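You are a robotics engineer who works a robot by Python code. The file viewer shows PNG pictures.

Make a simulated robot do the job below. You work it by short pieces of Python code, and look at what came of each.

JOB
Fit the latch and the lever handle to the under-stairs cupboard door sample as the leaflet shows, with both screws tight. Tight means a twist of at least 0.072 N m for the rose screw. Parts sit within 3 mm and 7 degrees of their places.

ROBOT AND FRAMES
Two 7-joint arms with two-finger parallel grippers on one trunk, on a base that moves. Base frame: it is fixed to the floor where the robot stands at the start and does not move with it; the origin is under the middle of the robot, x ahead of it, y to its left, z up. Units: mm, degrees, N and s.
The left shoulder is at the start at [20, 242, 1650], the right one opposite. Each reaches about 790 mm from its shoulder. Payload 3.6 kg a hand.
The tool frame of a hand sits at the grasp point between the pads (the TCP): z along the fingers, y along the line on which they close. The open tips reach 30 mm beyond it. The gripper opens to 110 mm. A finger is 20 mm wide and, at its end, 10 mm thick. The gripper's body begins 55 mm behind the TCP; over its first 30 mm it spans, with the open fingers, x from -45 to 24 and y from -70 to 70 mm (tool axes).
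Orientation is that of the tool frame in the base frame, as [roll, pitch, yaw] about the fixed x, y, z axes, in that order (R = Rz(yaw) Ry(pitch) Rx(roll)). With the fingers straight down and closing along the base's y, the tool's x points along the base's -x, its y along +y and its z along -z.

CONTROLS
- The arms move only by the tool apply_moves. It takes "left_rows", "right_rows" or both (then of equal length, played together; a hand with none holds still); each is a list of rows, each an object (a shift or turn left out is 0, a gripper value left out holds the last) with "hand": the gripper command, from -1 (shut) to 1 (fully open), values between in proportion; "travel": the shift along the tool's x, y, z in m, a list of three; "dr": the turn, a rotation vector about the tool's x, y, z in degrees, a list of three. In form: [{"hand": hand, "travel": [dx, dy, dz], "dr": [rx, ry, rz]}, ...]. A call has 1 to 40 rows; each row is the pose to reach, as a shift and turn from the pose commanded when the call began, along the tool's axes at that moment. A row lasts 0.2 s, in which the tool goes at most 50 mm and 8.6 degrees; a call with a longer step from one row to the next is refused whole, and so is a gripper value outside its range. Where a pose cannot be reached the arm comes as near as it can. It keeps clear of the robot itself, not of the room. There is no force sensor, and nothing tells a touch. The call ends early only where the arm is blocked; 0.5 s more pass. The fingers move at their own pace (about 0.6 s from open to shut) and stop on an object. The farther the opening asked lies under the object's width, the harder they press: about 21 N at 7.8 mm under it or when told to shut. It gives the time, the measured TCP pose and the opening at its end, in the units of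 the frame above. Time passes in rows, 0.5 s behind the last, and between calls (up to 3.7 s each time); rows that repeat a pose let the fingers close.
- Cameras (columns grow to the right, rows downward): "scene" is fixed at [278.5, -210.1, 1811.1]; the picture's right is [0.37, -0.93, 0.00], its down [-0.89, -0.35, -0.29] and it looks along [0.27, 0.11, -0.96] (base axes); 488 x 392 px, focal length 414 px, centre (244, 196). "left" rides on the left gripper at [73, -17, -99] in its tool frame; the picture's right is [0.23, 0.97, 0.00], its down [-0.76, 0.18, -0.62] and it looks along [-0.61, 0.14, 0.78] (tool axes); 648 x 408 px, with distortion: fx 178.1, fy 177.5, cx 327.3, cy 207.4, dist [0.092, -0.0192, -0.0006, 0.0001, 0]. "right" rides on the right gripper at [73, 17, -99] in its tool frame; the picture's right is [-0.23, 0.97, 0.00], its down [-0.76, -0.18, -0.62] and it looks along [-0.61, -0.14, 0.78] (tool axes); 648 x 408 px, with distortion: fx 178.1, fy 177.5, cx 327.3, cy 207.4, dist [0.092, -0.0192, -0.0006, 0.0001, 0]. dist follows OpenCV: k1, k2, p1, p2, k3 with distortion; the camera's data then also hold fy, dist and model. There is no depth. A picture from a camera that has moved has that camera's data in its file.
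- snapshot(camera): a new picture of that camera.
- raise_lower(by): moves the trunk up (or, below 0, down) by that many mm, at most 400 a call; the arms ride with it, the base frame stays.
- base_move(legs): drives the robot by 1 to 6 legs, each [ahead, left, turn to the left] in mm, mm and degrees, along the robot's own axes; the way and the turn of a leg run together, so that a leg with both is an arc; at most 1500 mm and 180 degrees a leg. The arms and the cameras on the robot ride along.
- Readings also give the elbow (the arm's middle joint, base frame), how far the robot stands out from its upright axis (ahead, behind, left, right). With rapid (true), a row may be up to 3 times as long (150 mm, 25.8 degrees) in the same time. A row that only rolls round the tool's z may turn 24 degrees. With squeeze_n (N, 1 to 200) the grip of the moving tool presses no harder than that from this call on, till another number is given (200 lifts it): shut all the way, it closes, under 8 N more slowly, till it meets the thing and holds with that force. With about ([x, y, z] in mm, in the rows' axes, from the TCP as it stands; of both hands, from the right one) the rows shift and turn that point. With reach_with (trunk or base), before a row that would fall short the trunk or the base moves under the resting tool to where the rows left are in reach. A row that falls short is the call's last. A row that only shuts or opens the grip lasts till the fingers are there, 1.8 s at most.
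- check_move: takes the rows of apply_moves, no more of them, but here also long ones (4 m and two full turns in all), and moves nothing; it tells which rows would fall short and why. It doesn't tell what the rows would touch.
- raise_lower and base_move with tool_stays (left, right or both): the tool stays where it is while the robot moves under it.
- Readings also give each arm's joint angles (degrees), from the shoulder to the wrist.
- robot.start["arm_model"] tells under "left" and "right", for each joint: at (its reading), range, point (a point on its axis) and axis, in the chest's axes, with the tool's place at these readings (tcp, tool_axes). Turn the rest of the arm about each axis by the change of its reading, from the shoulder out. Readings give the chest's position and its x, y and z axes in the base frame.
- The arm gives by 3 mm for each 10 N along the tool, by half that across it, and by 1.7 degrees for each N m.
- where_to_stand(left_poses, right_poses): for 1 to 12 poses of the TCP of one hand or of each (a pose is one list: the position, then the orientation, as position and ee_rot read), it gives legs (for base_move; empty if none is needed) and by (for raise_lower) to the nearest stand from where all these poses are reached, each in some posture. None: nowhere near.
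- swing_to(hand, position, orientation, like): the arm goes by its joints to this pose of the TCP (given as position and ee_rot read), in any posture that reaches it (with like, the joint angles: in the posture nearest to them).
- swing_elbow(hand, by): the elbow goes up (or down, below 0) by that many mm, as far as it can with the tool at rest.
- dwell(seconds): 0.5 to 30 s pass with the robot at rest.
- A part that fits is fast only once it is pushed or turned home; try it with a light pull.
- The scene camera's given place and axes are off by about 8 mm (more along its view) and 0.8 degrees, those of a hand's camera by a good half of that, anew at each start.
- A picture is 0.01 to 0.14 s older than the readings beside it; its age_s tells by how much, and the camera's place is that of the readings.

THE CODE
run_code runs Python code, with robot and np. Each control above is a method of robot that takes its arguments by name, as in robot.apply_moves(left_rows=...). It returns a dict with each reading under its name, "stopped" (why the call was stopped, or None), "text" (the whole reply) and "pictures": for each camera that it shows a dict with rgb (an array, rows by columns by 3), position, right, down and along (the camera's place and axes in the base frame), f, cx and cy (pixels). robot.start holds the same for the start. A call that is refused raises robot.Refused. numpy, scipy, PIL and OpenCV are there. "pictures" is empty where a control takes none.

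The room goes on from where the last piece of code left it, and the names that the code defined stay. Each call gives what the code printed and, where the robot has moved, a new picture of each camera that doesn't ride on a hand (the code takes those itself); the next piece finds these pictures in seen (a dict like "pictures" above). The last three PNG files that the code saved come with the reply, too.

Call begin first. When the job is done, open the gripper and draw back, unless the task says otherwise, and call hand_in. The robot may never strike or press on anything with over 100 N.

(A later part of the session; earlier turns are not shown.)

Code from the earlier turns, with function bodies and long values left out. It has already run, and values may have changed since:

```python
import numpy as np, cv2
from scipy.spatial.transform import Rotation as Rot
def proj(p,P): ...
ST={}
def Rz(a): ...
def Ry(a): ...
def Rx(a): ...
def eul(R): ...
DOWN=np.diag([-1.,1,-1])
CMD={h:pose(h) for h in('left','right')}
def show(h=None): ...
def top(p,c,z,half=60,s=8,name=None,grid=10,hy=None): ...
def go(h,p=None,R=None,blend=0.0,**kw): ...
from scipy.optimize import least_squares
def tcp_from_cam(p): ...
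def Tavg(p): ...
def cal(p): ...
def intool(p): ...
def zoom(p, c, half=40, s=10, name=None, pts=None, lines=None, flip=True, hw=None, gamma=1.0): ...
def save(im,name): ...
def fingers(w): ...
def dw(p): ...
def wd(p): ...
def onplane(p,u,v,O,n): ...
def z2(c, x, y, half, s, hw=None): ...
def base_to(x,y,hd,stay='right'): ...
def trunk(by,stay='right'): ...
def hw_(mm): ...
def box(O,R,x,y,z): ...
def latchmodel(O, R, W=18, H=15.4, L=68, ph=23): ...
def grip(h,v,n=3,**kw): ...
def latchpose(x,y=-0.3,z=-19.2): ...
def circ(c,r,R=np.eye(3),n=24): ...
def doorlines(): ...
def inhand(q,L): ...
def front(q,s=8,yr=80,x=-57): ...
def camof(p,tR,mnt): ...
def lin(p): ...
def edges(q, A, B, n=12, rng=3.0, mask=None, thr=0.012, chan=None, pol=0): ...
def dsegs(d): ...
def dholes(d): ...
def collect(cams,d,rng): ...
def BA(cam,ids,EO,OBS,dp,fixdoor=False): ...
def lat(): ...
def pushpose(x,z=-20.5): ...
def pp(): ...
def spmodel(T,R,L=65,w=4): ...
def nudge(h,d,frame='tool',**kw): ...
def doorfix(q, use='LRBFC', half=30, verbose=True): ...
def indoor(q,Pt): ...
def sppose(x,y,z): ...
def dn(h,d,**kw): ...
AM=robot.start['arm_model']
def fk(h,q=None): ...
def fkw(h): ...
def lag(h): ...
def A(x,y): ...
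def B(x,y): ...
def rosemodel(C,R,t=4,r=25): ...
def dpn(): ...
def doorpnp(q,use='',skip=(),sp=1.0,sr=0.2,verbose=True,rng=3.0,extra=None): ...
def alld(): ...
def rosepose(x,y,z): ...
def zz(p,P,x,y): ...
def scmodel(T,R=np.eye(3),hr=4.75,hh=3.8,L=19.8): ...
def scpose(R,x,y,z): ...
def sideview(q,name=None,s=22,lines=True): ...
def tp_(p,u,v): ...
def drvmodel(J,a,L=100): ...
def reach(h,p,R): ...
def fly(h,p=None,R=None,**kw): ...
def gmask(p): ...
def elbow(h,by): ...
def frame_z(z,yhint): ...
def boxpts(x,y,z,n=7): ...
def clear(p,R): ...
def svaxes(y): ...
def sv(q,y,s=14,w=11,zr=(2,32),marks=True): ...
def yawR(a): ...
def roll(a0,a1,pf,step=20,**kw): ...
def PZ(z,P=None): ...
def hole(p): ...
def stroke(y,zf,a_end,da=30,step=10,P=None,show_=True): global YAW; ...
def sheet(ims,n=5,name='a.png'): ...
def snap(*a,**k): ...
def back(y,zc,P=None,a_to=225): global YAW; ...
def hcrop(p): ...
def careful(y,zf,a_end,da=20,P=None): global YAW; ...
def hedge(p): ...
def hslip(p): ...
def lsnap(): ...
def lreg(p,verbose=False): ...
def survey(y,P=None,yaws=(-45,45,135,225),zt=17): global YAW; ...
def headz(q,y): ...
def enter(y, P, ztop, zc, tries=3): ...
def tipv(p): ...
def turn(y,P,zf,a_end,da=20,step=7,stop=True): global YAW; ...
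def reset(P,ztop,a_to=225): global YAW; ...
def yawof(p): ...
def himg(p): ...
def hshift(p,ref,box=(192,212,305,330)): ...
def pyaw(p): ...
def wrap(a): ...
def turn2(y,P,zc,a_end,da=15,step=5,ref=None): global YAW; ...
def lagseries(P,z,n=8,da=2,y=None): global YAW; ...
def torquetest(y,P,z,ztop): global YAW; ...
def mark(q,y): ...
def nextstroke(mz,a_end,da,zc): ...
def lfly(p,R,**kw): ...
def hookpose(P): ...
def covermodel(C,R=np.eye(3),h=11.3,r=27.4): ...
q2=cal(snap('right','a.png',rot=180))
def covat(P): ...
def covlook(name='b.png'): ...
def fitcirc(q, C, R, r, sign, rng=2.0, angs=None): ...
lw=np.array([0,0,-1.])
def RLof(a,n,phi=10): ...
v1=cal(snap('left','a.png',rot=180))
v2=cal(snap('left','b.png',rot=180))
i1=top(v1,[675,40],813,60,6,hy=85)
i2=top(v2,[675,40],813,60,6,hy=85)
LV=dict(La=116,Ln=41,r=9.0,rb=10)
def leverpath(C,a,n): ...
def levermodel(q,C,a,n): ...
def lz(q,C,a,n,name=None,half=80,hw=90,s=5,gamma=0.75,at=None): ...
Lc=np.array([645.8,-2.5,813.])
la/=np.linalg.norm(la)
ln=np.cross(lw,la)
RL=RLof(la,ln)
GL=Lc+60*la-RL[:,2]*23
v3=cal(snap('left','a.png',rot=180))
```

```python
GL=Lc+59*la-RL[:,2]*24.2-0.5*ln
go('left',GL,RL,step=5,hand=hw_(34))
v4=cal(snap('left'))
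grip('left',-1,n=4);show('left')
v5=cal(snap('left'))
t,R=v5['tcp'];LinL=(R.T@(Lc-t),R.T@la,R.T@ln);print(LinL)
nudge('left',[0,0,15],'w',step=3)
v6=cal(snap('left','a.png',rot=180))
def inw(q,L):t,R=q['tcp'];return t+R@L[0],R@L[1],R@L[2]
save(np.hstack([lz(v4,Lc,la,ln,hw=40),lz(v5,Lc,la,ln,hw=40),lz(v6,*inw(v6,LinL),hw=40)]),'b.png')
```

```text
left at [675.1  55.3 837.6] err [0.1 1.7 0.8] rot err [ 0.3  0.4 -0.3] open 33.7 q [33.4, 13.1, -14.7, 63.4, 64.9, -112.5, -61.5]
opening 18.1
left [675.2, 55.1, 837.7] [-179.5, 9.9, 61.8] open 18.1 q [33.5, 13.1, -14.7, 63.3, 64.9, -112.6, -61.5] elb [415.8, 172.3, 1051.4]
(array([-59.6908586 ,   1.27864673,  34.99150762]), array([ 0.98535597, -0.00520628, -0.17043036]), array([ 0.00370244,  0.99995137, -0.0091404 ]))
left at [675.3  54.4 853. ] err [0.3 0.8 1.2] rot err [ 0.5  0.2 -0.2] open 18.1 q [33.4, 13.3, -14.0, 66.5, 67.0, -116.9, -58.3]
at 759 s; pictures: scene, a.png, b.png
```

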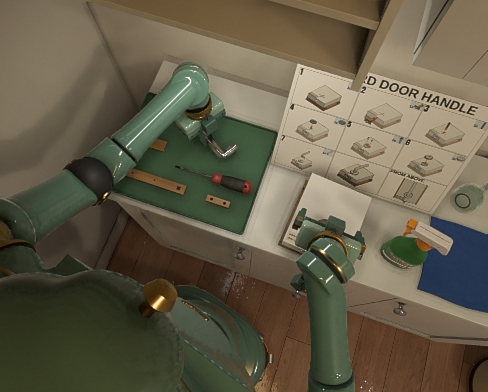

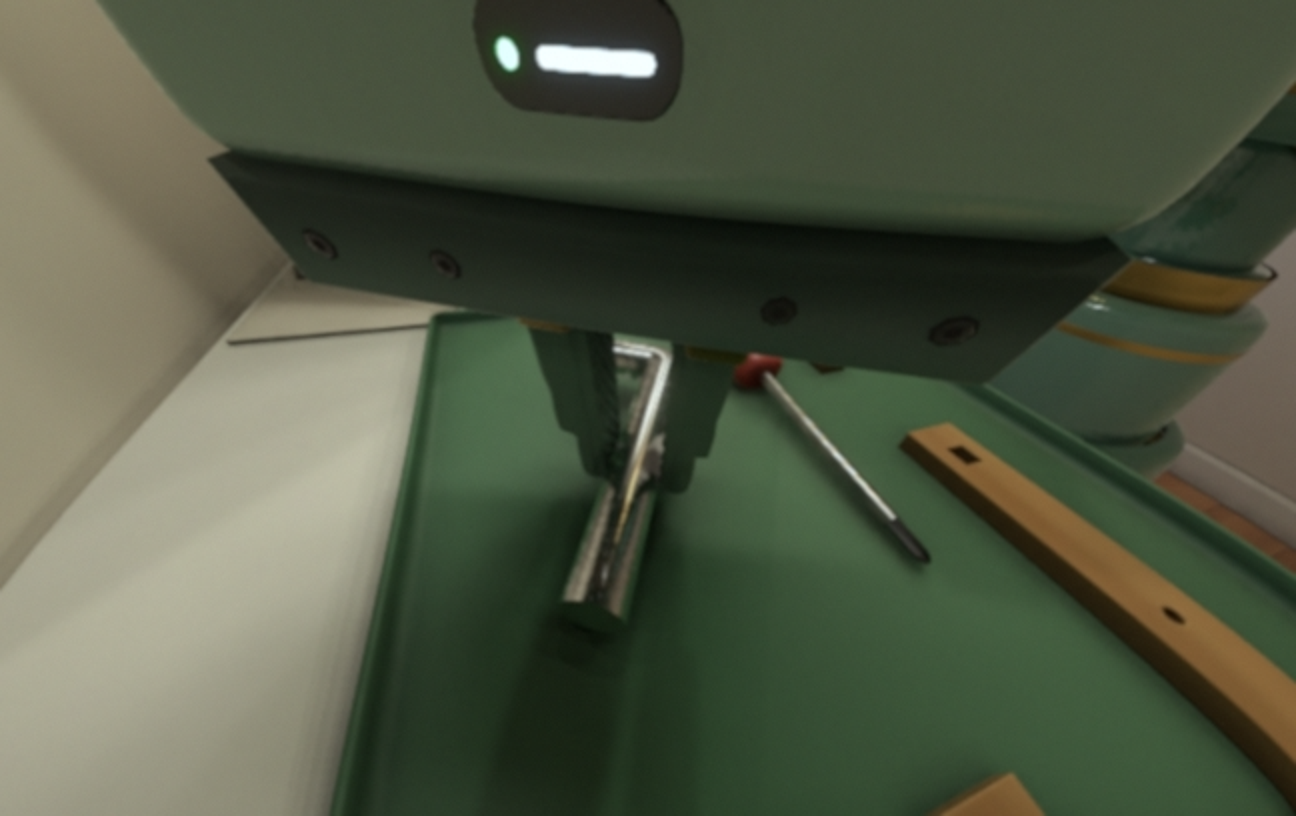

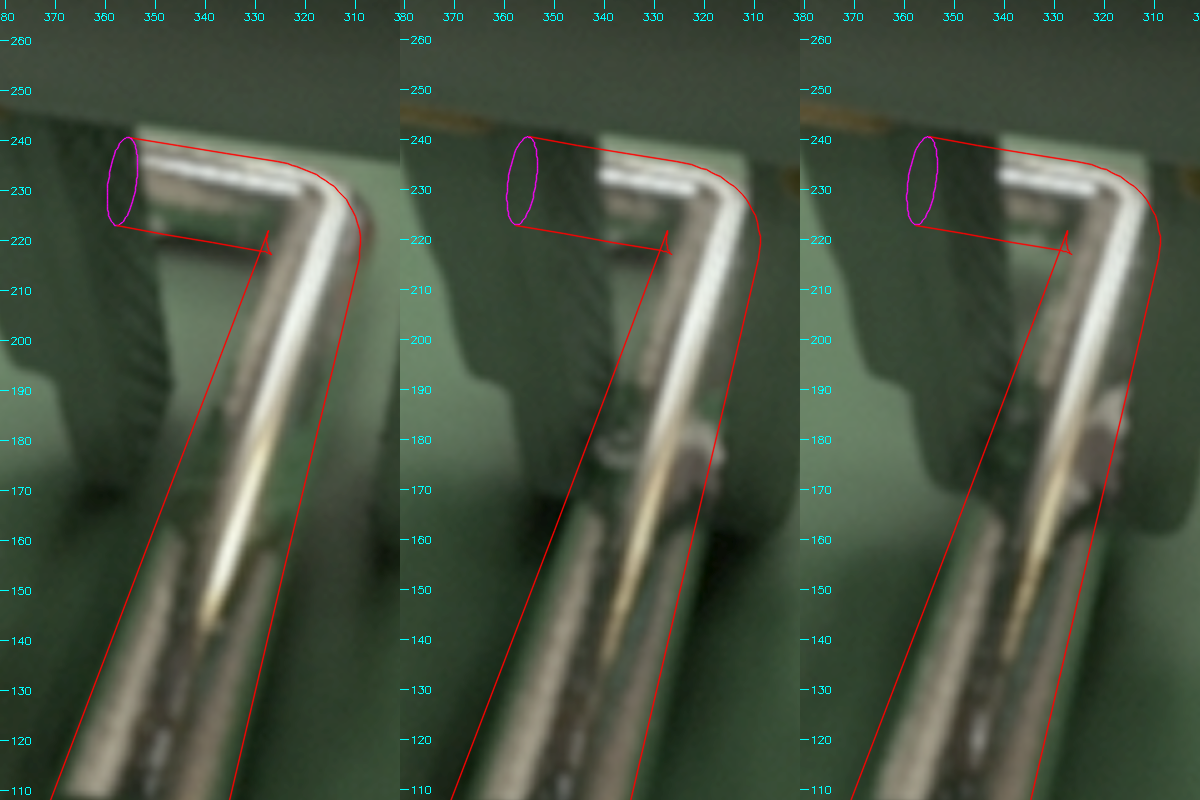

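```python
a_=np.array([0.9854,0,-0.1704]);a_/=np.linalg.norm(a_);LinL=(np.array([-59.7,0,35.0]),a_,np.array([0,1.,0]))
lfly([640,40,915],RL,step=12)
print({k:v for k,v in ST.items() if 'chest' in k});print(robot.start['arm_model']['right']['range'])
```

```text
left at [639.5  39.6 914.3] err [-0.5 -0.4 -0.7] rot err [ 0.  -0.1 -0.3] open 18.1 q [28.1, 12.6, -11.3, 87.1, 81.8, -140.6, -36.7]
elbow [391.3, 176.7, 1035.3] [531.0, 290.0, 365.0, 373.0]
{'chest position': [158.1, -82.7, 1302.3], 'chest axes': [[0.9732, -0.221, -0.0641], [0.2214, 0.9752, 0.0], [0.0626, -0.0142, 0.9979]]}
[[-66.0, 170.0], [-23.0, 147.0], [-147.0, 147.0], [2.0, 144.0], [-164.0, 164.0], [-164.0, 164.0], [-172.0, 172.0]]
at 761 s; pictures: scene
```

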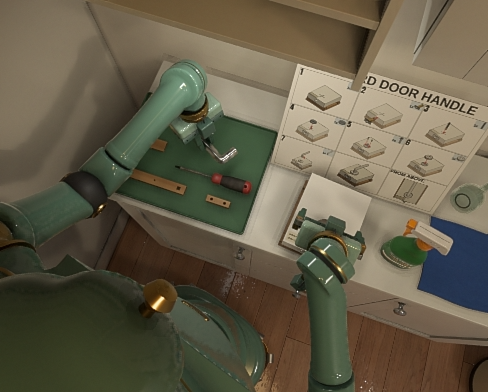

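```python
def fkall(h,q):
    a=AM[h];R=np.eye(3);t=np.zeros(3);pts=[]
    for j in range(7):
        pj=np.array(a['point'][j]);pts.append(t+R@pj)
        ax=np.array(a['axis'][j]);ax=ax/np.linalg.norm(ax);Rj=Rot.from_rotvec(ax*np.radians(q[j]-a['at'][j])).as_matrix()
        t=t+R@(pj-Rj@pj);R=R@Rj
    return t+R@np.array(a['tcp']),R@np.array(a['tool_axes']).T,np.array(pts)
def ik(h,p,R,q0,ch=None,wq=0.02):
    cp,cR=ch or (np.array(ST['chest position']),np.array(ST['chest axes']).T)
    pl=cR.T@(p-cp);Rl=cR.T@R;rg=np.array(AM[h]['range']);q0=np.clip(q0,rg[:,0]+1,rg[:,1]-1)
    def f(q):
        t,Q,_=fkall(h,q);return np.r_[t-pl,3*np.degrees(Rot.from_matrix(Q@Rl.T).as_rotvec()),wq*(q-q0)]
    s=least_squares(f,q0,bounds=(rg[:,0],rg[:,1]),max_nfev=40);pts=fkall(h,s.x)[2]@cR.T+cp
    return s.x,np.linalg.norm(s.fun[:6]),np.minimum(s.x-rg[:,0],rg[:,1]-s.x).min(),pts
def lefthand(C,a,n,L=None):
    L=L or LinL;Fw=np.stack([a,n,np.cross(a,n)],1);Ft=np.stack([L[1],L[2],np.cross(L[1],L[2])],1);R=Fw@Ft.T;return C-R@L[0],R
def righthand(C,a,n,aR=25,d=16,psi=22):
    R=frame_z(np.cos(np.radians(psi))*n+np.sin(np.radians(psi))*a,np.cross(a,n));return C+a*aR-R[:,2]*d,R
CH=(np.array([127,-60,1303.]),Ry(3.6))
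for yaw in(-20,0):
  for pit in(10,30):
    for tilt in(35,50):
        Q=Rz(yaw)@Ry(-pit)   # a=-x tipped up
        a=Rz(yaw)@np.array([-np.cos(np.radians(pit)),0,np.sin(np.radians(pit))]);dwn=Rz(yaw)@np.array([np.sin(np.radians(pit)),0,np.cos(np.radians(pit))])*[1,1,1]
        dwn=-np.cross(a,Rz(yaw)@np.array([0,1.,0]))*-1
        dwn=dwn if dwn[2]<0 else -dwn
        n=np.cos(np.radians(tilt))*(Rz(yaw)@np.array([0,1.,0]))+np.sin(np.radians(tilt))*dwn
        C=np.array([570,-30,915.])
        pl,Rl=lefthand(C,a,n);prr,Rr=righthand(C,a,n)
        sl=ik('left',pl,Rl,np.array([15,30,-20,100,60,-110,60.]),CH)
        best=min([ik('right',prr,Rr,np.array([15,30,-20,100,60,-110,q7]),CH) for q7 in(-120,120)],key=lambda s:s[1]-0.01*s[2])
        print(yaw,pit,tilt,'zL',Rl[:,2].round(2),'zR',Rr[:,2].round(2),'\n   L',sl[0].round(),round(sl[1],1),round(sl[2]),sl[3][3].round(),'\n   R',best[0].round(),round(best[1],1),round(best[2]),best[3][3].round())
```

```text
-20 10 35 zL [-0.17 -0.54 -0.82] zR [-0.17  0.87 -0.46] 
   L [  30.   14.  -30.   93.  100. -119.   66.] 0.0 37 [ 304.  245. 1038.] 
   R [  29.   -3.  -16.   67.  100. -105. -118.] 0.0 20 [ 304. -278. 1032.]
-20 10 50 zL [-0.2  -0.73 -0.65] zR [-0.26  0.73 -0.63] 
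   L [  26.   13.  -23.   87.  108. -115.   56.] 0.0 36 [ 287.  243. 1029.] 
   R [  34.   -4.  -21.   66.   96. -113. -102.] 0.0 19 [ 329. -272. 1049.]
-20 30 35 zL [-0.43 -0.44 -0.78] zR [-0.29  0.92 -0.27] 
   L [  45.   13.  -42.   74.  122. -131.   83.] 0.0 33 [ 368.  234. 1087.] 
   R [  35.   -6.   -9.   49.  111. -116. -109.] 0.0 17 [ 335. -263. 1054.]
-20 30 50 zL [-0.42 -0.65 -0.63] zR [-0.43  0.79 -0.43] 
   L [  39.   14.  -32.   73.  124. -125.   77.] 0.0 37 [ 344.  240. 1066.] 
   R [  43.   -8.  -11.   42.  107. -124.  -98.] 0.0 15 [ 366. -252. 1084.]
0 10 35 zL [ 0.03 -0.57 -0.82] zR [-0.46  0.76 -0.46] 
   L [  21.   11.  -28.  103.   83. -112.   80.] 0.0 34 [ 265.  229. 1016.] 
   R [  44.   -9.  -10.   40.  105. -128. -126.] 0.0 14 [ 367. -250. 1086.]
0 10 50 zL [ 0.06 -0.75 -0.65] zR [-0.49  0.6  -0.63] 
   L [  15.   11.  -20.  101.   88. -100.   66.] 0.0 34 [ 233.  232. 1005.] 
   R [  46.   -9.  -18.   43.  101. -130. -114.] 0.0 14 [ 375. -243. 1096.]
0 30 35 zL [-0.26 -0.57 -0.78] zR [-0.59  0.76 -0.27] 
   L [  36.   14.  -35.   87.  108. -119.   96.] 0.0 37 [ 331.  241. 1056.] 
   R [  59.   -7.  -47.   11.  145. -121. -127.] 13.9 9 [ 410. -245. 1142.]
0 30 50 zL [-0.17 -0.75 -0.63] zR [-0.68  0.6  -0.43] 
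   L [  27.   14.  -25.   90.  107. -110.   86.] 0.0 37 [ 292.  244. 1031.] 
   R [  62.  -10.  -44.   11.  132. -125. -118.] 18.9 9 [ 416. -229. 1160.]
at 761 s; pictures: none, as the robot has not moved
```

```python
def hof(yaw,pit,tilt):
    c,s=np.cos(np.radians(pit)),np.sin(np.radians(pit))
    a=Rz(yaw)@np.array([-c,0,-s]);dwn=Rz(yaw)@np.array([s,0,-c])
    return a,np.cos(np.radians(tilt))*(Rz(yaw)@np.array([0,1.,0]))+np.sin(np.radians(tilt))*dwn
for yaw in(-20,-5):
  for pit in(10,25):
    for tilt in(40,50):
        a,n=hof(yaw,pit,tilt)
        C=np.array([590,-30,905.])
        pl,Rl=lefthand(C,a,n);prr,Rr=righthand(C,a,n)
        sl=ik('left',pl,Rl,np.array([15,30,-20,100,60,-110,60.]),CH)
        best=min([ik('right',prr,Rr,np.array([15,30,-20,100,60,-110,q7]),CH) for q7 in(-120,120)],key=lambda s:s[1]-0.01*s[2])
        print(yaw,pit,tilt,'zL',Rl[:,2].round(2),'zR',Rr[:,2].round(2),'\n   L',sl[0].round(),round(sl[1],1),round(sl[2]),sl[3][3].round(),'\n   R',best[0].round(),round(best[1],1),round(best[2]),best[3][3].round())
```

```text
-20 10 40 zL [ 0.06 -0.7  -0.71] zR [-0.01  0.76 -0.65] 
   L [ 18.  11. -19.  94.  85. -99.  33.] 0.0 34 [ 248.  231. 1010.] 
   R [  29.    2.  -27.   74.   85.  -90. -126.] 0.1 25 [ 305. -298. 1032.]
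-20 10 50 zL [ 0.   -0.8  -0.59] zR [-0.03  0.64 -0.76] 
   L [  18.    8.  -13.   86.   95. -102.   26.] 0.0 31 [ 250.  220. 1009.] 
   R [  33.    1.  -32.   75.   80.  -95. -113.] 0.1 24 [ 319. -294. 1041.]
-20 25 40 zL [ 0.23 -0.76 -0.61] zR [ 0.16  0.7  -0.7 ] 
   L [ 10.  10. -16.  94.  80. -83.   9.] 0.0 33 [210. 227. 999.] 
   R [  23.   -0.  -26.   83.   69.  -85. -133.] 0.0 23 [ 274. -289. 1016.]
-20 25 50 zL [ 0.14 -0.85 -0.5 ] zR [ 0.17  0.57 -0.8 ] 
   L [ 12.   6.  -9.  86.  93. -91.   3.] 0.0 29 [222. 212. 999.] 
   R [  30.    6.  -40.   84.   66.  -83. -114.] 0.1 29 [ 306. -316. 1033.]
-5 10 40 zL [ 0.24 -0.66 -0.71] zR [-0.2   0.73 -0.65] 
   L [ 12.  11. -22. 102.  70. -87.  44.] 0.0 34 [ 216.  228. 1000.] 
   R [  35.   -5.  -18.   61.   90. -109. -136.] 0.0 18 [ 332. -266. 1052.]
-5 10 50 zL [ 0.21 -0.78 -0.59] zR [-0.19  0.62 -0.76] 
   L [ 10.   8. -15.  97.  81. -86.  33.] 0.0 31 [207. 219. 997.] 
   R [  38.   -2.  -29.   64.   88. -107. -125.] 0.1 21 [ 343. -278. 1059.]
-5 25 40 zL [ 0.42 -0.67 -0.61] zR [-0.03  0.72 -0.7 ] 
   L [  5.  12. -23. 102.  61. -65.  25.] 0.0 35 [182. 237. 996.] 
   R [  32.    4.  -32.   73.   86.  -89. -144.] 0.1 27 [ 316. -310. 1039.]
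-5 25 50 zL [ 0.35 -0.79 -0.5 ] zR [ 0.01  0.6  -0.8 ] 
   L [  4.   7. -13.  96.  78. -71.   9.] 0.0 30 [177. 211. 992.] 
   R [  31.    1.  -31.   77.   75.  -96. -132.] 0.1 24 [ 313. -291. 1037.]
at 761 s; pictures: none, as the robot has not moved
```

```python
from scipy.spatial import cKDTree
ha,hn=hof(-18,16,45);hC=np.array([585,-25,915.])
pl,Rl=lefthand(hC,ha,hn);prr,Rr=righthand(hC,ha,hn,aR=23,d=15,psi=22)
body=np.vstack([boxpts((-45,24),(-70,70),(-85,-55),12),boxpts((-45,40),(-72,72),(-140,-85),10),boxpts((40,95),(-45,45),(-125,-85),8)])
def fing(wd_):return np.vstack([boxpts((-10,10),(s*wd_/2,s*(wd_/2+12)),(-55,30),10) for s in(1,-1)])
PL=np.vstack([body,fing(19)])@Rl.T+pl;PR=np.vstack([body,fing(40)])@Rr.T+prr
print('min z',PL[:,2].min(),PR[:,2].min(),'gap all',cKDTree(PL).query(PR)[0].min(),'gap body',cKDTree(body@Rl.T+pl).query(body@Rr.T+prr)[0].min())
print(pl,eul(Rl),prr,eul(Rr))
base_to(118,-68,-5,stay='both')
```

```text
min z 876.496515852861 875.8979219728191 gap all 15.934387866774797 gap body 17.897606328432374
[526.57321911  12.06250572 913.66885585] [-132.49831057   22.79448652  169.509771  ] [563.49315547 -28.35236587 919.66248131] [-137.17862662   -0.05391026   -2.63976277]
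base None [119.0, -64.6, -5.0] [580.0, 291.0, 320.0, 408.0] chest [143.6, -65.5, 1303.3]
left [639.7, 39.4, 914.9] [-179.9, 10.0, 62.2] open 18.1 q [39.0, 4.5, -19.3, 71.0, 72.9, -131.1, -45.4] elb [387.5, 169.7, 1064.3]
right [524.1, -291.7, 978.6] [-180.0, 35.1, 177.8] open 109.7 q [8.5, 20.3, -22.8, 126.9, 41.8, -110.4, 63.3] elb [183.7, -410.8, 1008.8]
at 763 s; pictures: scene
```

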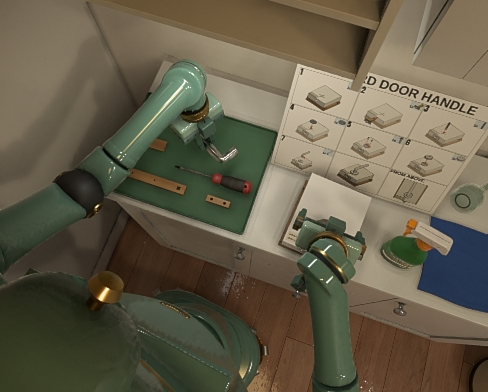

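```python
ha,hn=hof(-21,16,45);hC=np.array([585,-35,915.])
pl,Rl=lefthand(hC,ha,hn)
Rm=Rz(55)@RL
lfly([590,20,920],Rm,step=12,ang=5)
lfly(pl,Rl,step=12,ang=5)
v7=cal(snap('left','a.png',rot=180))
save(np.hstack([lz(v6,*inw(v6,LinL),hw=50,half=90),lz(v7,*inw(v7,LinL),hw=50,half=90)]),'b.png');show()
```

```text
left at [590.3  19.7 919.9] err [ 0.3 -0.3 -0.1] rot err [ 0.1 -0.2  0.2] open 18.1 q [23.8, -1.9, -14.2, 93.5, 60.1, -134.3, 9.9]
elbow [314.8, 145.5, 1019.0] [516.0, 291.0, 297.0, 408.0]
left at [529.2   6.  912.2] err [ 0.6  0.9 -1.5] rot err [ 0.   0.1 -0.2] open 18.1 q [6.7, -5.0, 6.3, 101.1, 85.6, -117.6, 22.8]
elbow [227.3, 143.9, 995.7] [451.0, 291.0, 304.0, 408.0]
left [529.2, 6.0, 912.2] [-132.5, 22.7, 166.3] open 18.1 q [6.7, -5.0, 6.3, 101.1, 85.6, -117.6, 22.8] elb [227.3, 143.9, 995.7]
right [523.7, -292.0, 978.8] [-180.0, 35.1, 177.8] open 109.7 q [8.5, 20.3, -22.8, 126.8, 41.8, -110.3, 63.3] elb [183.7, -410.8, 1008.8]
at 768 s; pictures: scene, a.png, b.png
```

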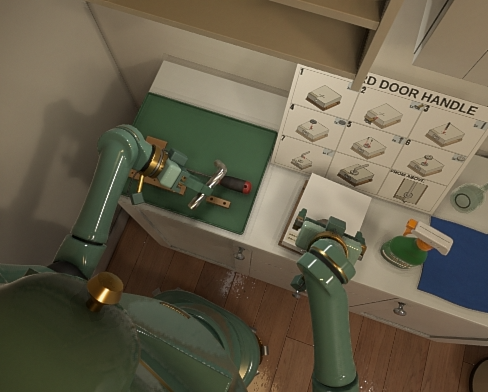

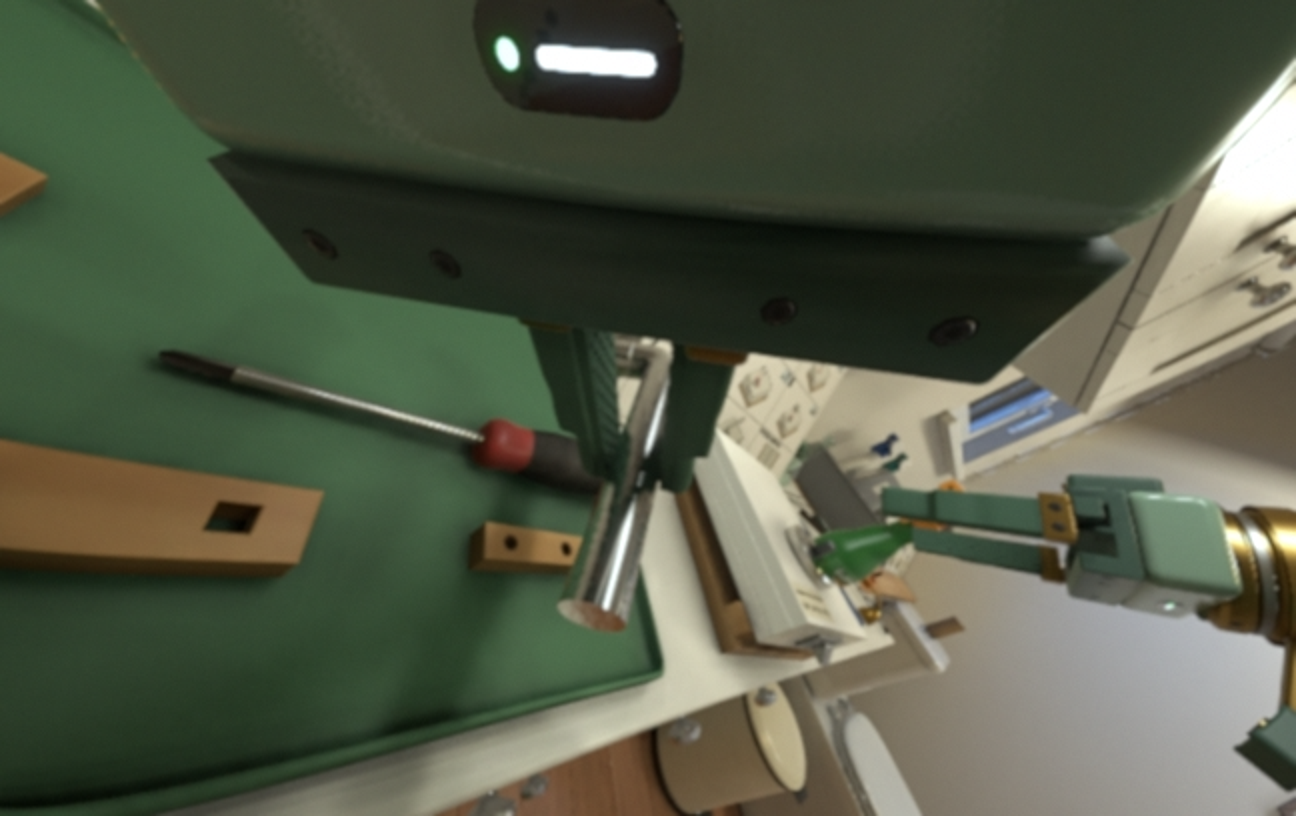

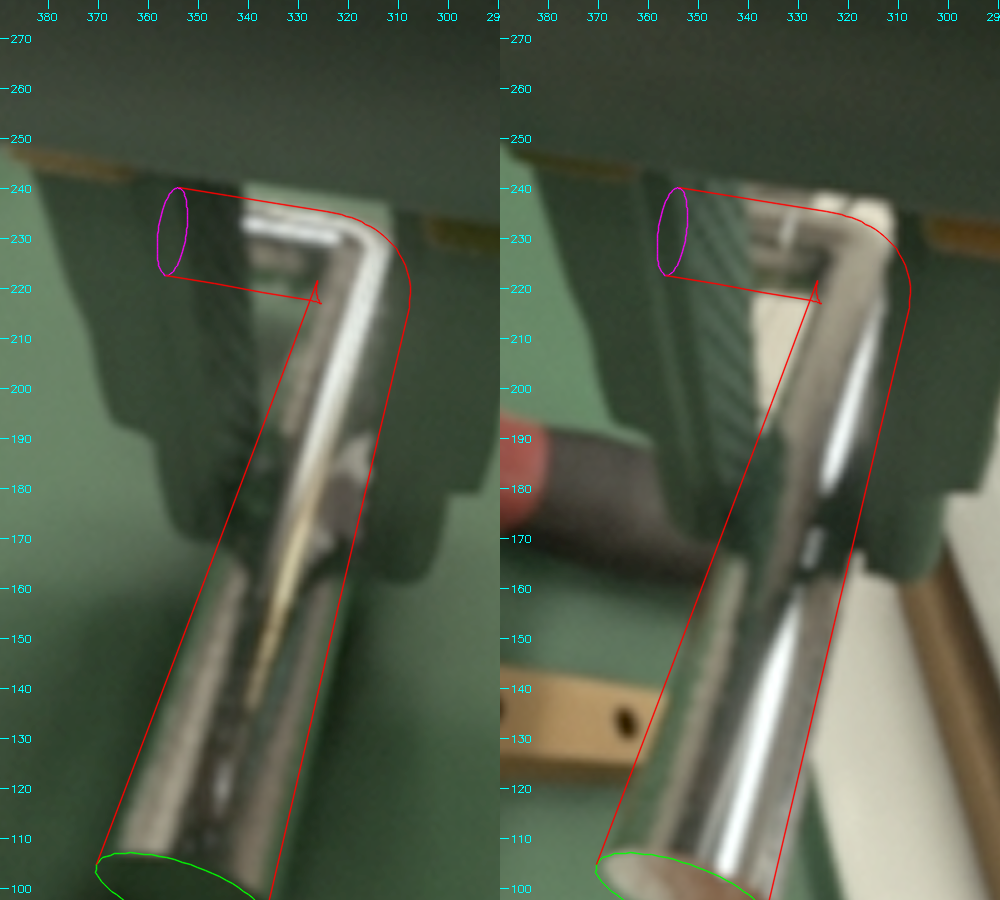

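```python
C,a,n=inw(v7,LinL)
prr,Rr=righthand(C,a,n,aR=23,d=15,psi=22)
R0=CMD['right'][1]
R1=Ry(-20)@Rz(-90)@DOWN
fly('right',[530,-225,985],R1,step=25,hand=hw_(42))
print(ST['right_elbow'])
R2=Rx(20)@Ry(-10)@Rz(-160)@DOWN
fly('right',[545,-170,985],R2,step=25)
print(ST['right_elbow'])
fly('right',prr-Rr[:,2]*65,Rr,step=20)
w1=cal(snap('right','a.png',rot=180))
lz(w1,C,a,n,'b.png',half=70,hw=70,s=6,at=C+a*30+n*10);show()
```

```text
right at [ 529.8 -225.5  984.6] err [-0.2 -0.5 -0.4] rot err [-0.1  0.2 -0.2] open 42.4 q [14.6, -5.6, -18.0, 117.4, 48.7, -142.4, 155.7]
[231.2, -274.7, 1002.0]
Traceback (most recent call last):
  File "code138", line 8, in <module>
    fly('right',[545,-170,985],R2,step=25)
    ~~~^^^^^^^^^^^^^^^^^^^^^^^^^^^^^^^^^^^
  File "code71", line 7, in fly
    if not ok:raise RuntimeError(t)
              ^^^^^^^^^^^^^^^^^^^^^
RuntimeError: right hand would fall short: row 1 (row 1: the arm would meet the robot's body; short by 47.0 mm and 65.0 degrees; another posture of the arm reaches the last pose; with reach_with the robot looks for a place from which the rows are in reach)
at 772 s; pictures: scene
```

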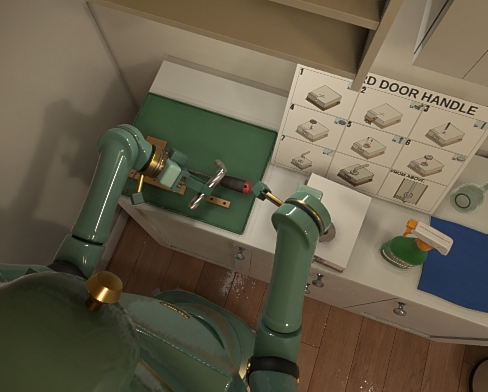

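```python
fly('right',[535,-215,985],Ry(-20)@Rz(10)@DOWN,step=25)
fly('right',[540,-190,985],Ry(-15)@Rz(100)@DOWN,step=25)
print(ST['right_elbow'])
fly('right',[550,-150,985],Rx(20)@Ry(-10)@Rz(165)@DOWN,step=25)
print(ST['right_elbow'])
fly('right',prr-Rr[:,2]*65,Rr,step=20)
w1=cal(snap('right','a.png',rot=180))
lz(w1,C,a,n,'b.png',half=70,hw=70,s=6,at=C+a*30+n*10);show()
```

```text
right at [ 534.6 -216.6  985.7] err [-0.4 -1.6  0.7] rot err [-0.1 -0.1  0.2] open 42.4 q [28.3, 17.0, -39.7, 116.1, 68.7, -135.6, 81.4]
right at [ 539.3 -190.5  984.5] err [-0.7 -0.5 -0.5] rot err [-0.  -0.   0.2] open 42.4 q [42.0, 20.9, -54.1, 110.1, 80.7, -131.3, 2.6]
[330.5, -414.5, 1076.5]
right at [ 551.6 -149.4  985.7] err [1.6 0.6 0.7] rot err [-0.1  0.2 -0.2] open 42.4 q [42.1, 21.7, -50.7, 104.7, 83.4, -107.6, -75.8]
[332.4, -418.9, 1079.7]
right at [559.6 -79.4 965. ] err [ 0.1  0.7 -0.6] rot err [-0.1  0.2 -0.1] open 42.4 q [36.2, 14.0, -44.5, 91.3, 87.8, -87.6, -108.7]
left [529.5, 6.1, 912.3] [-132.7, 22.8, 166.2] open 18.1 q [6.7, -5.0, 6.2, 101.1, 85.5, -117.6, 22.8] elb [227.3, 143.9, 995.7]
right [559.6, -79.4, 965.0] [-137.2, 0.2, -5.9] open 42.4 q [36.2, 14.0, -44.5, 91.3, 87.8, -87.6, -108.7] elb [317.5, -381.1, 1054.2]
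at 782 s; pictures: scene, a.png, b.png
```

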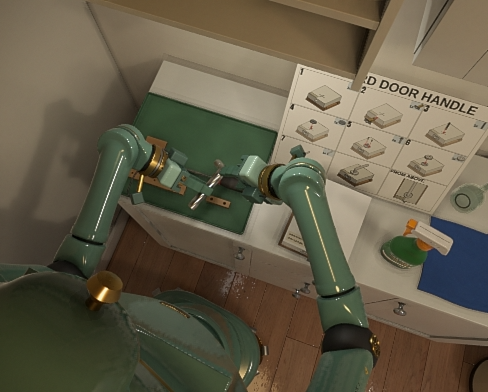

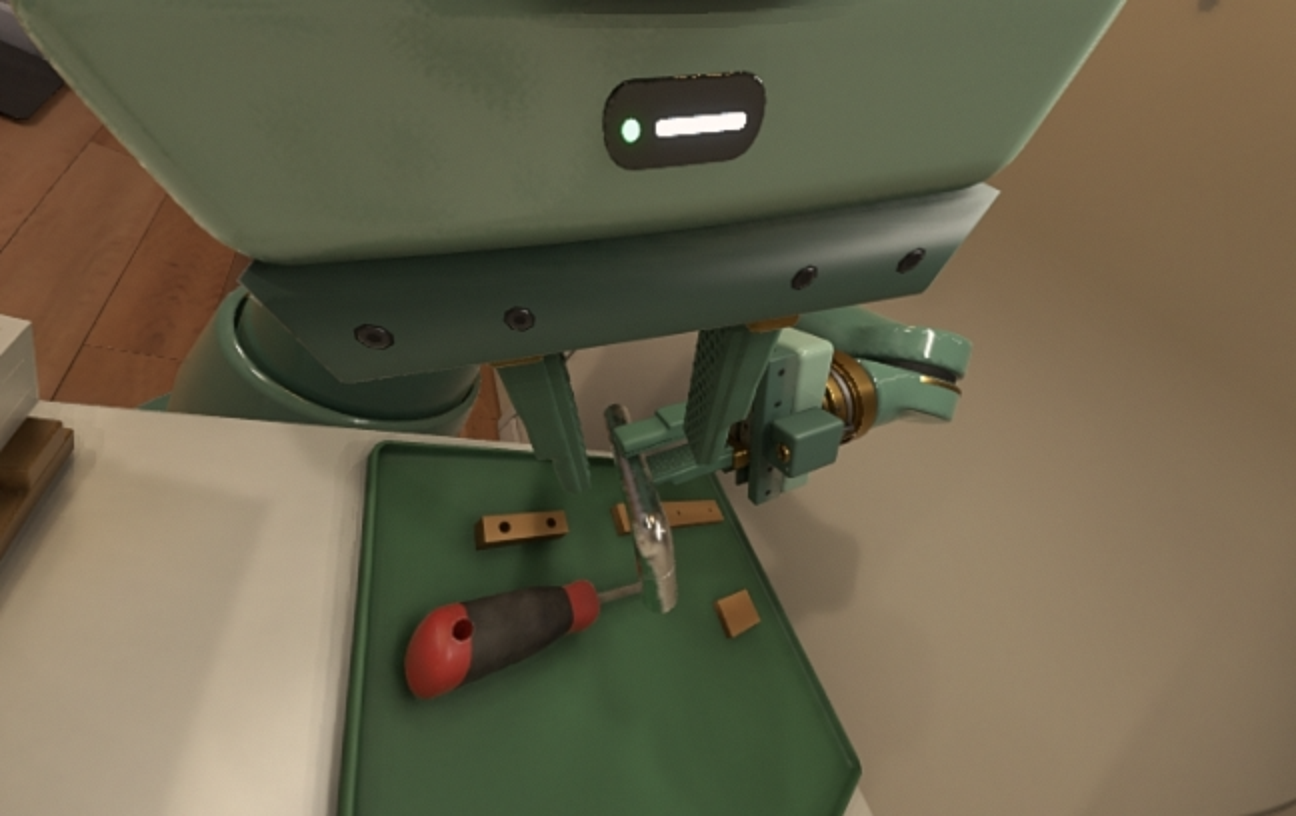

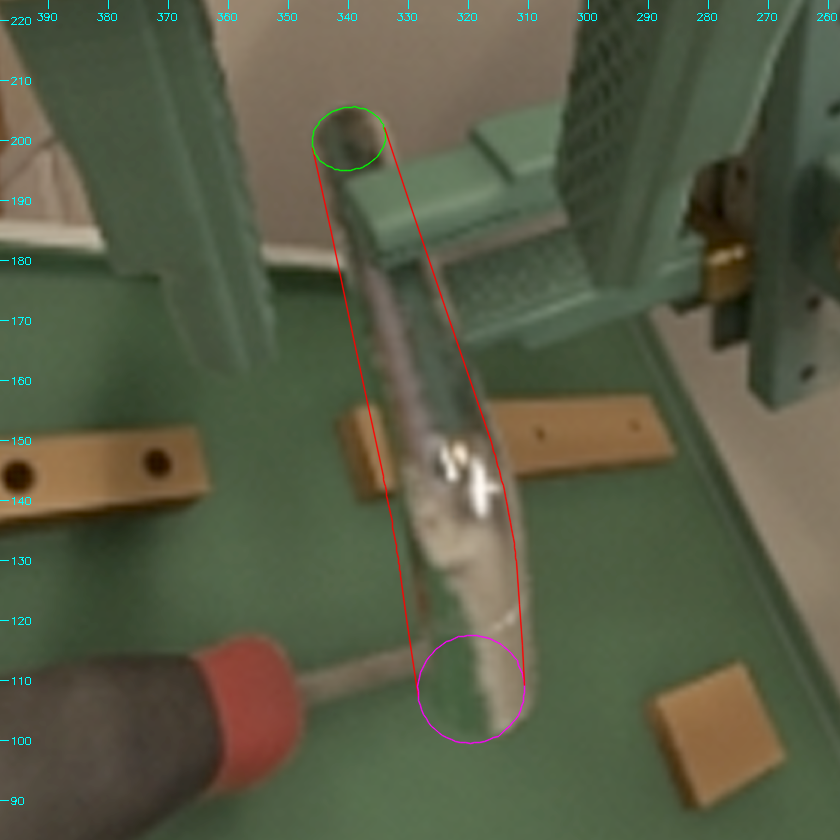

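```python
off=Rr@np.array([0,-1.3,0])
fly('right',prr+off-Rr[:,2]*25,Rr,step=10)
w2=cal(snap('right'))
fly('right',prr+off,Rr,step=6,hand=hw_(32))
w3=cal(snap('right','a.png',rot=180));v8=cal(snap('left','c.png',rot=180))
C,a,n=inw(v8,LinL)
save(np.hstack([lz(w,C,a,n,half=70,hw=45,s=6,at=C+a*30+n*10) for w in(w2,w3)]),'b.png');show()
t,R=w3['tcp'];print(R.T@(C-t),R.T@a,R.T@n)
```

```text
right at [561.3 -53.6 937.5] err [-1.1 -1.5  0.3] rot err [ 0.  -0.2 -0.2] open 42.4 q [34.6, 8.9, -45.0, 85.1, 82.5, -83.7, -113.3]
right at [564.9 -35.8 917.9] err [ 0.8 -0.6 -1. ] rot err [ 0.  -0.2 -0.2] open 32.2 q [34.5, 5.7, -45.8, 79.8, 80.0, -80.4, -116.6]
left [529.1, 5.8, 912.3] [-132.7, 22.8, 166.2] open 18.1 q [6.7, -5.1, 6.1, 101.3, 85.5, -117.7, 22.9] elb [227.3, 143.9, 995.7]
right [564.9, -35.8, 917.9] [-137.0, -0.2, -6.0] open 32.2 q [34.5, 5.7, -45.8, 79.8, 80.0, -80.4, -116.6] elb [316.8, -336.3, 1044.9]
[19.70458388  0.88447025  5.70245168] [-0.92816353 -0.00030413  0.37217251] [ 0.37217263 -0.00080735  0.92816317]
at 785 s; pictures: scene, a.png, c.png, b.png
```

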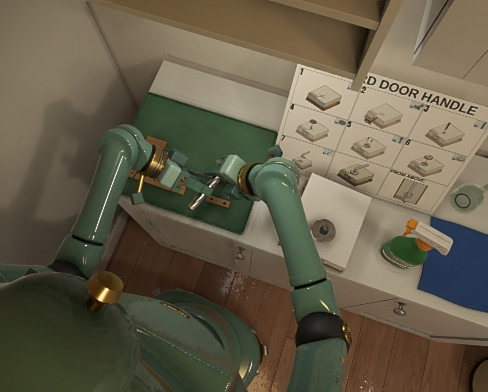

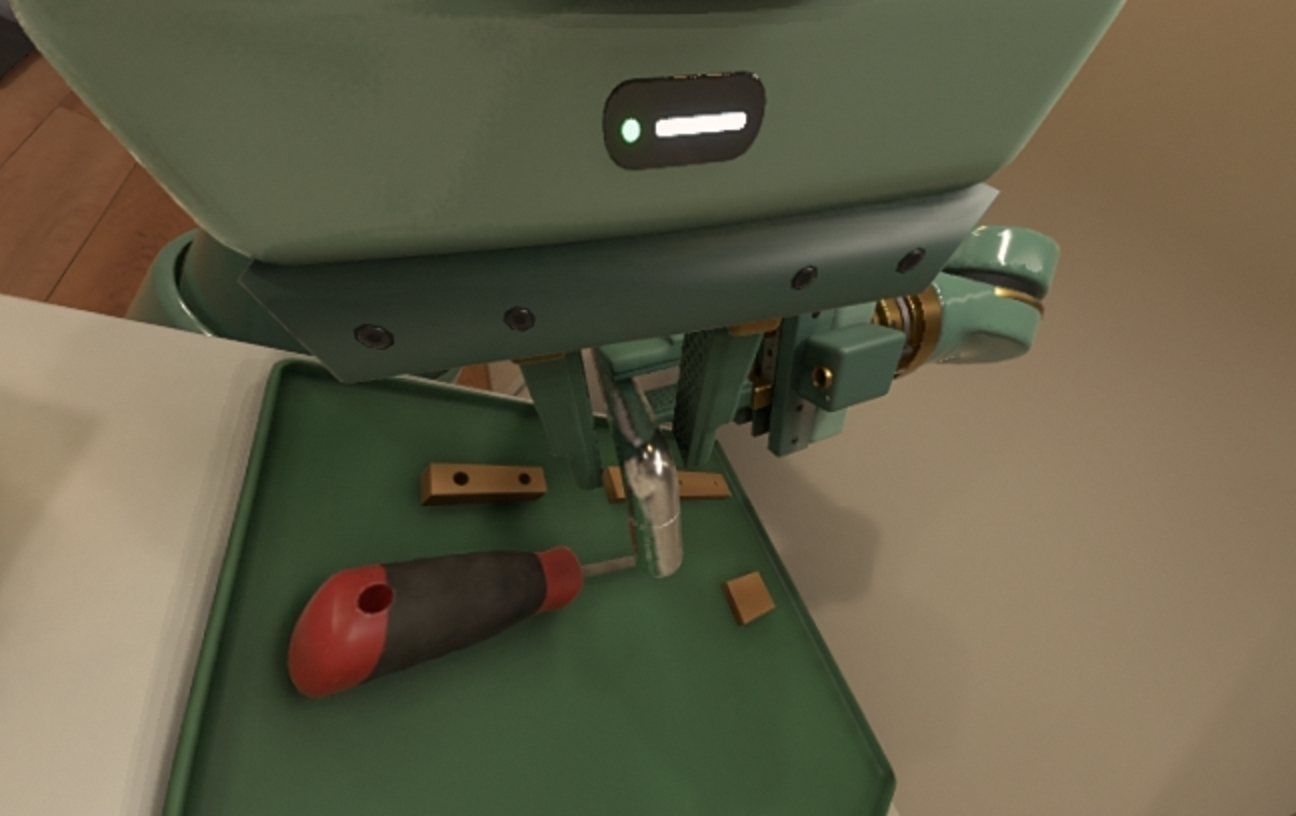

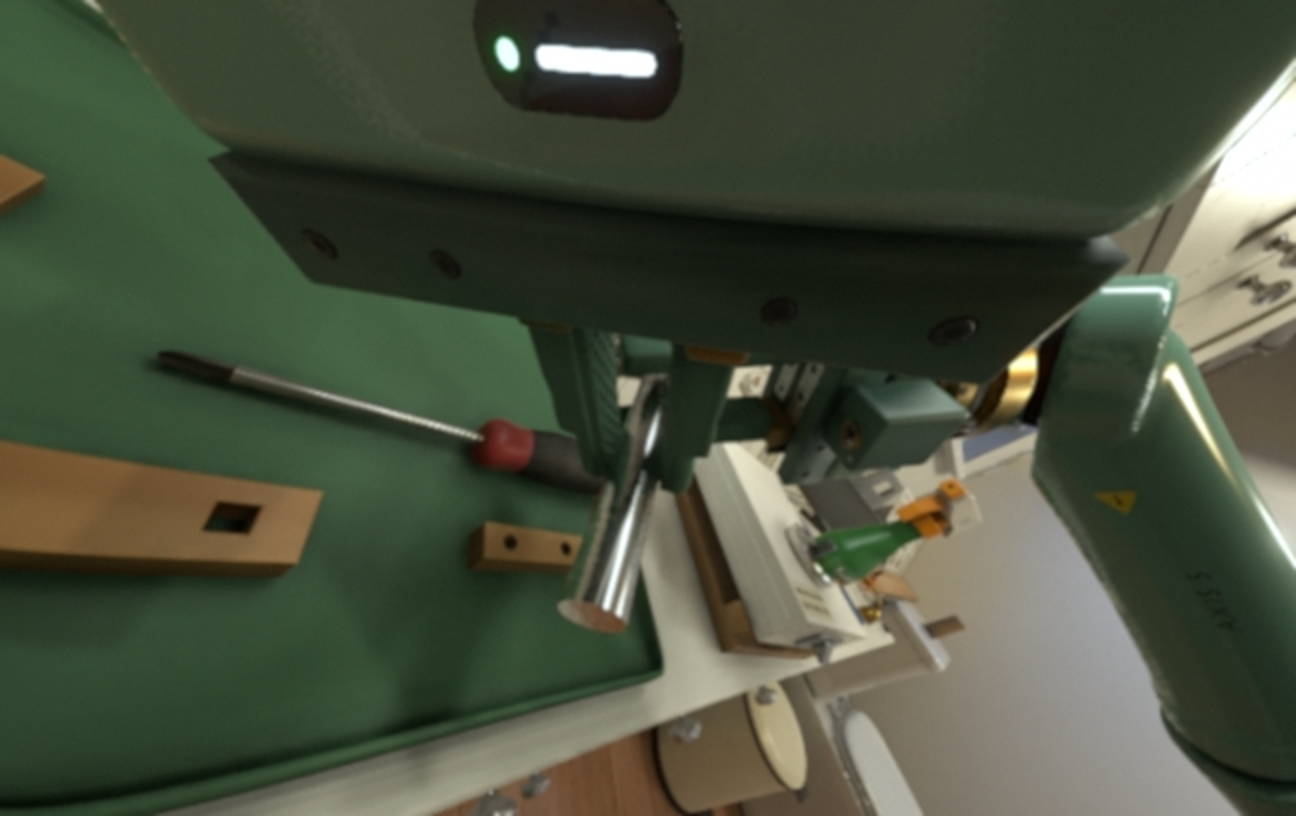

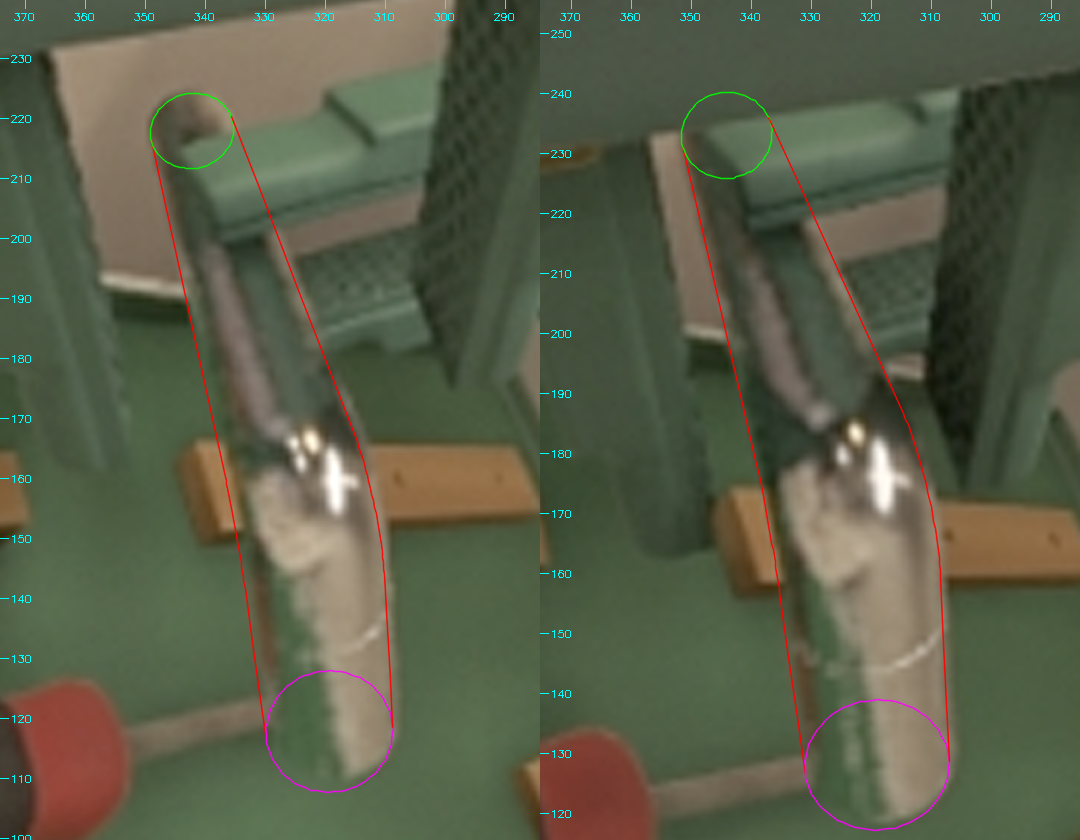

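```python
nudge('right',[0,0.4,0])
grip('right',-1,n=4);show()
w4=cal(snap('right'))
t,R=w4['tcp'];c_=R.T@(C-t);c_[1]=0
LinR=(c_,np.array([-np.cos(np.radians(21.9)),0,np.sin(np.radians(21.9))]),np.array([np.sin(np.radians(21.9)),0,np.cos(np.radians(21.9))]));print(LinR)
assert 16.5<ST['right_opening']<20
grip('left',hw_(40),n=4)
w5=cal(snap('right'))
nudge('left',[0,0,-45],step=10)
w6=cal(snap('right','a.png',rot=180));v9=cal(snap('left','c.png',rot=180))
save(np.hstack([lz(w,*inw(w,LinR),half=70,hw=35,s=6,at=C+a*30+n*10) for w in(w4,w5,w6)]),'b.png');show()
```

```text
right at [564.5 -36.  917.5] err [ 0.4 -0.6 -1.1] rot err [ 0.  -0.2 -0.2] open 32.2 q [34.4, 5.8, -45.8, 79.9, 79.9, -80.4, -116.6]
opening 18.2
left [529.2, 6.1, 912.6] [-132.7, 22.8, 166.3] open 18.1 q [6.7, -5.0, 6.2, 101.3, 85.6, -117.7, 23.0] elb [227.3, 143.9, 995.7]
right [564.8, -36.1, 917.8] [-137.0, -0.2, -5.9] open 18.2 q [34.5, 5.8, -45.9, 79.8, 79.9, -80.5, -116.5] elb [316.7, -335.7, 1045.7]
(array([20.73854762,  0.        ,  5.86233332]), array([-0.92783625,  0.        ,  0.37298778]), array([0.37298778, 0.        , 0.92783625]))
opening 40.6
left at [524.8  41.1 941.7] err [-0.1  1.   0. ] rot err [0.3 0.  0. ] open 40.6 q [6.4, 1.7, 6.6, 106.7, 95.2, -122.0, 30.7]
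left [524.8, 41.1, 941.7] [-132.8, 22.7, 166.4] open 40.6 q [6.4, 1.7, 6.6, 106.7, 95.2, -122.0, 30.7] elb [229.9, 182.0, 992.7]
right [564.5, -36.1, 917.6] [-137.0, -0.3, -6.0] open 18.2 q [34.4, 5.8, -45.9, 79.9, 79.8, -80.4, -116.5] elb [315.6, -337.4, 1042.2]
at 789 s; pictures: scene, a.png, c.png, b.png
```

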